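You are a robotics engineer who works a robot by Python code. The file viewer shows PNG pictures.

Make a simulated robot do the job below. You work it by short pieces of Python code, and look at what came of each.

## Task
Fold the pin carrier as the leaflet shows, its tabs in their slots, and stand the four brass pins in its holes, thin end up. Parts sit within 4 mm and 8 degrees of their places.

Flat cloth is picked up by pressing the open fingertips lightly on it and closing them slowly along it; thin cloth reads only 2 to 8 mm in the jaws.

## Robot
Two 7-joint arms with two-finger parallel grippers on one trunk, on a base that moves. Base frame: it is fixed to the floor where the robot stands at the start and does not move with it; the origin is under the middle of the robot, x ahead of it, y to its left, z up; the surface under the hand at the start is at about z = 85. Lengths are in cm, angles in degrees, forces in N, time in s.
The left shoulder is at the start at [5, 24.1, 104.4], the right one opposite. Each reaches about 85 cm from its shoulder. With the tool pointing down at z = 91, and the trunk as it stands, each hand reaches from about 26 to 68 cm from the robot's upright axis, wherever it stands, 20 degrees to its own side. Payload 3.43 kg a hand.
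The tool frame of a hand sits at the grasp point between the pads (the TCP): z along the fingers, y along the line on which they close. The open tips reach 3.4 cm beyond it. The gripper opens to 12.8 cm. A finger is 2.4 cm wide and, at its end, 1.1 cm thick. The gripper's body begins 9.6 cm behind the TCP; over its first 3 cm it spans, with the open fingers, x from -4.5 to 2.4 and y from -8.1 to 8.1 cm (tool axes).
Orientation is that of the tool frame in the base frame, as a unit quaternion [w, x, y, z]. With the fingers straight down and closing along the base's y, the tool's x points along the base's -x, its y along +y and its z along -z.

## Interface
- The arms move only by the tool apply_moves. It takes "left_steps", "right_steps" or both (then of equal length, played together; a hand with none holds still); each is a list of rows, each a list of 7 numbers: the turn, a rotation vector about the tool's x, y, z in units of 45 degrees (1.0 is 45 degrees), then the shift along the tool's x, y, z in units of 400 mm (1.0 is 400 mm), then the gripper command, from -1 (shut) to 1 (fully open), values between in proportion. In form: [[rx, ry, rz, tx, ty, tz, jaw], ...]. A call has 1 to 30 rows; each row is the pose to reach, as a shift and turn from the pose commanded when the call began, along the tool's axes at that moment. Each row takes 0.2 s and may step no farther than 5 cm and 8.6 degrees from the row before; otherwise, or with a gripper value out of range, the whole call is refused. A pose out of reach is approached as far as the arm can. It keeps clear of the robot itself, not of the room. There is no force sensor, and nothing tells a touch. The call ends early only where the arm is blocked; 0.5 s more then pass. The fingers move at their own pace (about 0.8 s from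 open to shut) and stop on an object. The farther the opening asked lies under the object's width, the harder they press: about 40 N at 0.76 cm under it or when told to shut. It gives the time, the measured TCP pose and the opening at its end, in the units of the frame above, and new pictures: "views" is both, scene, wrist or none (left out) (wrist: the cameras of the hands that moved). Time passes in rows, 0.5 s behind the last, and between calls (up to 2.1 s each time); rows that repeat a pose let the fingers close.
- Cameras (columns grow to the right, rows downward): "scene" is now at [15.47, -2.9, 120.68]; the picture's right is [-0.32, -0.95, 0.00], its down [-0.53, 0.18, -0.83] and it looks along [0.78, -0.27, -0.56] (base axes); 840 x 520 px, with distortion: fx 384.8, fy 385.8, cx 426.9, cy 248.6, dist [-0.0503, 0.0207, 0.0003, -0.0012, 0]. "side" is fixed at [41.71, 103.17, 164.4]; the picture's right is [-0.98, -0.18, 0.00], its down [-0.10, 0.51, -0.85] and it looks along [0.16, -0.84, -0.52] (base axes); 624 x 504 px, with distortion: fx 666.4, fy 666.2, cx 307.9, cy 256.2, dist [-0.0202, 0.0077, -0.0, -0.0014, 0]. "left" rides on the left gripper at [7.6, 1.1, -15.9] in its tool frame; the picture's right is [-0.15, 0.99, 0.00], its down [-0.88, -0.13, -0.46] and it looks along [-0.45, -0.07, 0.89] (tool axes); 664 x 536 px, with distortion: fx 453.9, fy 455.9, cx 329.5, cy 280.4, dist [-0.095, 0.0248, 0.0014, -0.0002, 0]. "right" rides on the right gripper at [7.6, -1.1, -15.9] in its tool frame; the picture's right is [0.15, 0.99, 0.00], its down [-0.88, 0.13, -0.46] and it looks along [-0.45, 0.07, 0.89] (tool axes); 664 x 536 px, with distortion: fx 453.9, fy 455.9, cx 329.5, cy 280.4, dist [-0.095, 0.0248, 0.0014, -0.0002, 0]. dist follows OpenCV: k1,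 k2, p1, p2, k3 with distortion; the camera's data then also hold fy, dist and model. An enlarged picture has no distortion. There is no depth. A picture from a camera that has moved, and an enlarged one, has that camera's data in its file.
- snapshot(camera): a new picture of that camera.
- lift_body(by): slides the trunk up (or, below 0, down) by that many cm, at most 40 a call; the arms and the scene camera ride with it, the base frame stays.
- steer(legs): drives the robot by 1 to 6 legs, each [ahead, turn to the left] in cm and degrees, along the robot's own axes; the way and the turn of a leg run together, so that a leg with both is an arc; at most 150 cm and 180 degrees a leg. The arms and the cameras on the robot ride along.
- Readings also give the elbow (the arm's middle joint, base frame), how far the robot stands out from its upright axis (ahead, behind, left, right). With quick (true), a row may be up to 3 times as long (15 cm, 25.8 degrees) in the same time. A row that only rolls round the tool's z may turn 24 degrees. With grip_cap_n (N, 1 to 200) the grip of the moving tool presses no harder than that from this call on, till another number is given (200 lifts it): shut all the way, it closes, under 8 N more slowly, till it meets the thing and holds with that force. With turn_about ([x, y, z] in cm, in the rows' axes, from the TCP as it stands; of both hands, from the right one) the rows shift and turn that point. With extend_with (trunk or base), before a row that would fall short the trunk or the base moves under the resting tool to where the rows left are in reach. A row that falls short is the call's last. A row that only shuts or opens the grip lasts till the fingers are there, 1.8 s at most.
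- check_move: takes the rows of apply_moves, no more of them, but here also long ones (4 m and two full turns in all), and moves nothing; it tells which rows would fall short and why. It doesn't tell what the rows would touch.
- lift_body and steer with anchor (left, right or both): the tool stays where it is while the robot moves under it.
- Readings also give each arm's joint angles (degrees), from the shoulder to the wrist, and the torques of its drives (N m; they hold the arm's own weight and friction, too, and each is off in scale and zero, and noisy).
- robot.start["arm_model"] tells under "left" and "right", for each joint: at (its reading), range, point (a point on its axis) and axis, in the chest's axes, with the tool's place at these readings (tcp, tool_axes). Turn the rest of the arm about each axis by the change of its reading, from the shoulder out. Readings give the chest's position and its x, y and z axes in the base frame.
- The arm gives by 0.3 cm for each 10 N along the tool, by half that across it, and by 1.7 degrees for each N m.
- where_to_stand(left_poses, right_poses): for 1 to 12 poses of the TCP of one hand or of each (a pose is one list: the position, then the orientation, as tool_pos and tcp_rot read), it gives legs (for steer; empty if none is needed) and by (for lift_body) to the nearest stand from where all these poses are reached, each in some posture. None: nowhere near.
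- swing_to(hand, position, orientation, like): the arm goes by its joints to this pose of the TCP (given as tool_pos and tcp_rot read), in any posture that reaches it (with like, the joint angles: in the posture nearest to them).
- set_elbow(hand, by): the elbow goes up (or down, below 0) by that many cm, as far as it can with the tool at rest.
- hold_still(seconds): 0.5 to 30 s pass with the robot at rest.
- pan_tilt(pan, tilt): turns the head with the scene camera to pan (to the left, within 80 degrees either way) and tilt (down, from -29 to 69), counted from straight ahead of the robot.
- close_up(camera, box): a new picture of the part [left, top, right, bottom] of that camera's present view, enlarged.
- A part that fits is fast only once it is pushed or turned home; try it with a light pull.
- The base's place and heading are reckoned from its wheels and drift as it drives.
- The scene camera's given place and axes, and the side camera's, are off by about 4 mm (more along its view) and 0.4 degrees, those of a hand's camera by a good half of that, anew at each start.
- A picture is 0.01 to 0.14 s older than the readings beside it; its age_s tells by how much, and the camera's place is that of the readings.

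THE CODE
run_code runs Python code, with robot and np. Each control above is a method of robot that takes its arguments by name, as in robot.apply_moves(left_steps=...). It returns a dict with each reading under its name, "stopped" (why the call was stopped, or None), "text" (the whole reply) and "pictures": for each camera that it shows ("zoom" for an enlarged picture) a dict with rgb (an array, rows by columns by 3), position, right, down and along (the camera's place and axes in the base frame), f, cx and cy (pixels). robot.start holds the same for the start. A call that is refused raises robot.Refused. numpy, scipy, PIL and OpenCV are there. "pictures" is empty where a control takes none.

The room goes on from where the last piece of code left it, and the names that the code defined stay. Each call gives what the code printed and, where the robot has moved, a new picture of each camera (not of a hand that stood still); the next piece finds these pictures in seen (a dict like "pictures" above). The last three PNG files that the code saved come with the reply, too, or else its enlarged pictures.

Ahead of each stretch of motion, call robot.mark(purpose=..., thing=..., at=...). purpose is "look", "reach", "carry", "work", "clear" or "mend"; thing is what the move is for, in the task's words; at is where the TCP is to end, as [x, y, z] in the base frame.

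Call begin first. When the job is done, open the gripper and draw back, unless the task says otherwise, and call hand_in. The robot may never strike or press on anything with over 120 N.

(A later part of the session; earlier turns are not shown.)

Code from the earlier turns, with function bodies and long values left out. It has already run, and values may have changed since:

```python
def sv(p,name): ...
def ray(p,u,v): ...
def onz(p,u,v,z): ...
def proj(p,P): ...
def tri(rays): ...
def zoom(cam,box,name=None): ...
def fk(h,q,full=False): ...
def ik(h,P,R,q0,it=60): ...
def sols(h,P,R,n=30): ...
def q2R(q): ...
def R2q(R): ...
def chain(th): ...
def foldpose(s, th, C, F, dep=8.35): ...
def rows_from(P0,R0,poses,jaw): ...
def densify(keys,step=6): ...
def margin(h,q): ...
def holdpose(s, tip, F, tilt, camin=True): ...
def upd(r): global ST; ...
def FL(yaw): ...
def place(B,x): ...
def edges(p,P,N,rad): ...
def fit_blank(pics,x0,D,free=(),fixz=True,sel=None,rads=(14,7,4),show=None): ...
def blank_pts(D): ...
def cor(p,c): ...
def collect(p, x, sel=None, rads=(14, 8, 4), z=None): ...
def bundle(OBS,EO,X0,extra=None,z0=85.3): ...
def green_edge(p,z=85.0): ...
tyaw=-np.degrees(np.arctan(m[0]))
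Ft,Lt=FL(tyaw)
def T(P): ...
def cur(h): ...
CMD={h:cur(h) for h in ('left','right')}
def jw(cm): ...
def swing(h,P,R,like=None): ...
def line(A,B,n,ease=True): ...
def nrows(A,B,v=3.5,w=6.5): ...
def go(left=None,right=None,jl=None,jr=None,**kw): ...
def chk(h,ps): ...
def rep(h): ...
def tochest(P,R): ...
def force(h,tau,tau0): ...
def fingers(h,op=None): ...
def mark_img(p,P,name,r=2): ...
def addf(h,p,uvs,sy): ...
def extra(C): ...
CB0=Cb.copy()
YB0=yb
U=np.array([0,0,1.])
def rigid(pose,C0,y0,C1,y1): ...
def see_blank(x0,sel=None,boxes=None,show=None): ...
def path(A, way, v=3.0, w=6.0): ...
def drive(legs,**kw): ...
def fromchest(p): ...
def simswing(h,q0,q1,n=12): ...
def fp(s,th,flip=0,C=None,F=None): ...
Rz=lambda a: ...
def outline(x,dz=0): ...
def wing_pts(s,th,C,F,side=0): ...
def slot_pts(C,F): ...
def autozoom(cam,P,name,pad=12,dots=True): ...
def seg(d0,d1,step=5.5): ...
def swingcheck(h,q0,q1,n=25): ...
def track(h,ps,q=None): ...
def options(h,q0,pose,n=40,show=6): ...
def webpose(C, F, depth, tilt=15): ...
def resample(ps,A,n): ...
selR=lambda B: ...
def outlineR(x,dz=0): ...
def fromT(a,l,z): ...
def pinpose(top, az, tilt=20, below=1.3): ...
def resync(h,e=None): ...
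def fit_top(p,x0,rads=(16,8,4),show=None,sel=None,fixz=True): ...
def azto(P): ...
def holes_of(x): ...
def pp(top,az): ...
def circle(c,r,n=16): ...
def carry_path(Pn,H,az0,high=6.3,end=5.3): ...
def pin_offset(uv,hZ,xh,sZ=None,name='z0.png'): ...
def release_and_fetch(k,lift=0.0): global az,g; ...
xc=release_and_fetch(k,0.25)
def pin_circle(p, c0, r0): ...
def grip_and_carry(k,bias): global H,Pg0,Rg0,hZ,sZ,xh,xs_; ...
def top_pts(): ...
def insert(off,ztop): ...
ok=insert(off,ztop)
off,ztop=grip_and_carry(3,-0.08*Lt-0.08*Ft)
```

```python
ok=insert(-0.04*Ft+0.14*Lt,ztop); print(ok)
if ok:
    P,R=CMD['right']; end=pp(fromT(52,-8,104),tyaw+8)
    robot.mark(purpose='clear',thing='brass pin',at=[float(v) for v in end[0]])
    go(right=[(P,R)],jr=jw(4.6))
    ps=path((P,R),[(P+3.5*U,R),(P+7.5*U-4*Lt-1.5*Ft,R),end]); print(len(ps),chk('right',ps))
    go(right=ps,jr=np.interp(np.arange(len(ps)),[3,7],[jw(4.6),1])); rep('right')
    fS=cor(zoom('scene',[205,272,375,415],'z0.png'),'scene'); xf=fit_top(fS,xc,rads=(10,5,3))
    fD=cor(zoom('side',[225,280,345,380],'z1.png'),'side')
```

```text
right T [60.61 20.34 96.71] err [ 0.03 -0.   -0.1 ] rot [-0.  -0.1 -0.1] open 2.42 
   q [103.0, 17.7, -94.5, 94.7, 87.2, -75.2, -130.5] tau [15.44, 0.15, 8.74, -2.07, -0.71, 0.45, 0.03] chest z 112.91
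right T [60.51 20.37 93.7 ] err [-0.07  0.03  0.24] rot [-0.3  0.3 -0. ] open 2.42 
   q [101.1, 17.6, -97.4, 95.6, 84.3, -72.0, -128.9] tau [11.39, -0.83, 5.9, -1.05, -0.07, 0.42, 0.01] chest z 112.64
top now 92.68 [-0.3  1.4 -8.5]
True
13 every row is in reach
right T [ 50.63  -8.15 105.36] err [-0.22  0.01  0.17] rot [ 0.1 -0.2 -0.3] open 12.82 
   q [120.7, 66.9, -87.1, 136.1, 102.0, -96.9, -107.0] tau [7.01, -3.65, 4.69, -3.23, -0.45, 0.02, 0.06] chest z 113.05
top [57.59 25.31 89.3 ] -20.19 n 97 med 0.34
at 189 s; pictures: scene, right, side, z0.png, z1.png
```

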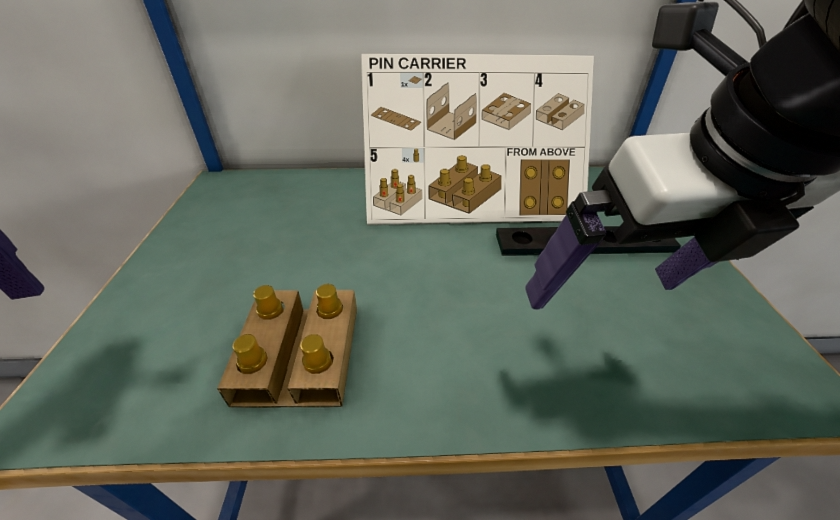

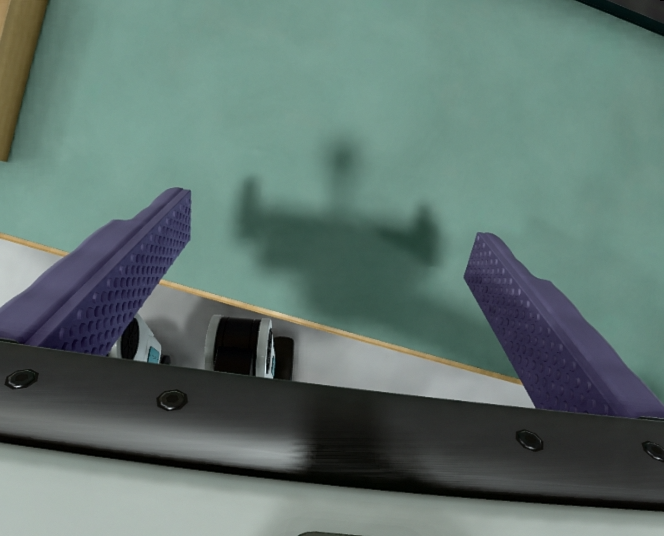

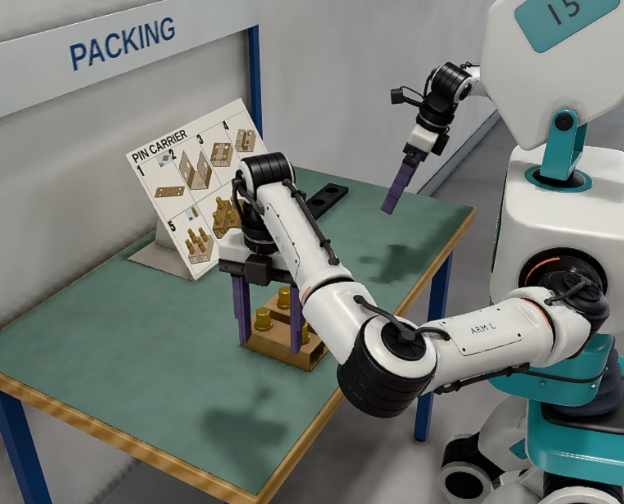

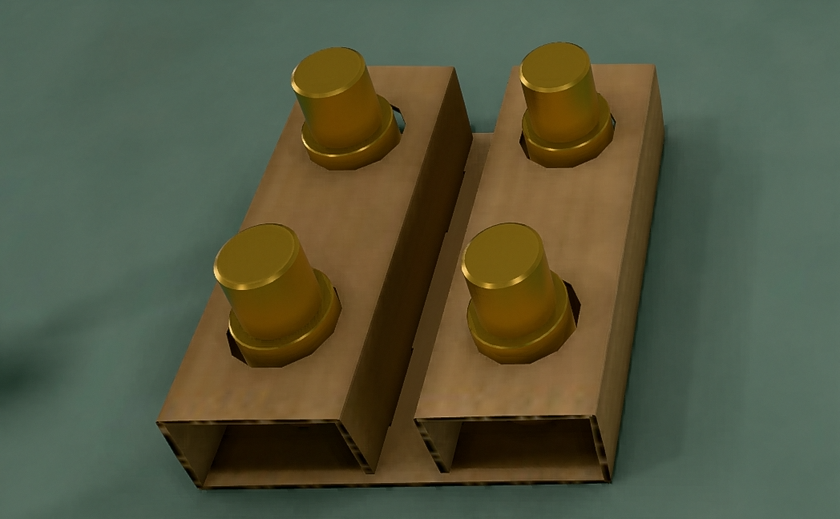

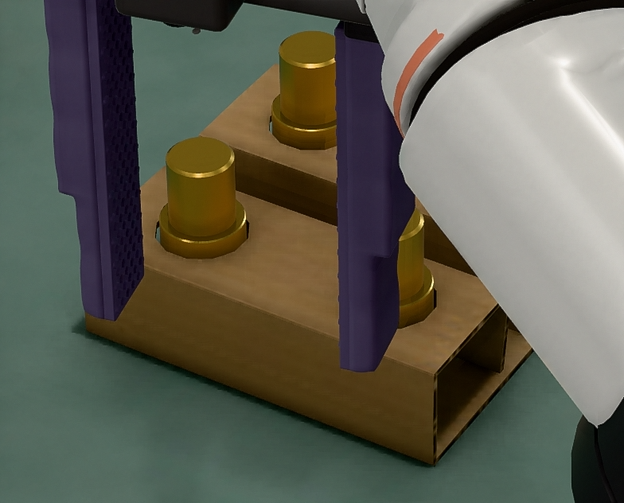

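```python
Ff,Lf=FL(xf[3]); Cfin=np.array([xf[0],xf[1],85.15])
Hh=[h-0.2*U for h in holes_of(xf)]
for h,uv in zip(Hh,((256.5,256),(329,72),(502.5,256),(555,67.5))): print('pin top - hole axis',T(onz(fS,*uv,92.7)-h))
W=np.vstack([wing_pts(s,(90,90,90),Cfin,Ff)[[0,1,2,3,7,8]] for s in(1,-1)]+[circle(h,1.2,10) for h in Hh])
mark_img(fS,W,'z0.png')
for nm,a,b in (('left wall',(161,423),(201,486)),('left inner',(338,421),(371,472)),('right inner',(420,420),(445,472)),('right wall',(593,417),(609,481))):
    def onv(uv,v):
        o,d=ray(fS,*uv); return o+d*((Cfin+v*Ff-o)@Ff)/(d@Ff)-Cfin
    A=onv(a,-7.5); B=onv(b,-7.2 if 'inner' in nm else -7.5); print(nm,'lean',round(np.degrees(np.arctan2((A-B)@Lf,(A-B)[2])),1),'top',round(A@Lf,2),round(A[2],2))
print('carrier moved',T(Cfin-CB0),round(xf[3]-YB0,1))
```

```text
pin top - hole axis [ 0.05 -0.05  0.  ]
pin top - hole axis [-0.08  0.09  0.  ]
pin top - hole axis [-0.06  0.12  0.  ]
pin top - hole axis [ 0.04 -0.07  0.  ]
left wall lean -0.3 top 6.57 4.02
left inner lean 0.6 top 1.2 3.98
right inner lean -1.2 top -1.31 3.96
right wall lean -0.4 top -6.63 3.99
carrier moved [-0.68 -1.76 -0.15] 3.0
at 189 s; pictures: z0.png
```

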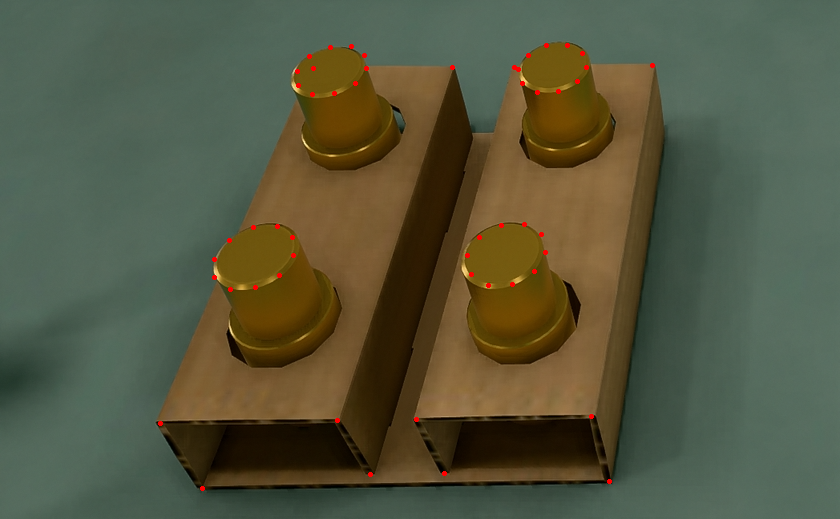

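Request:
hand_in()

```text
Handed in.
```

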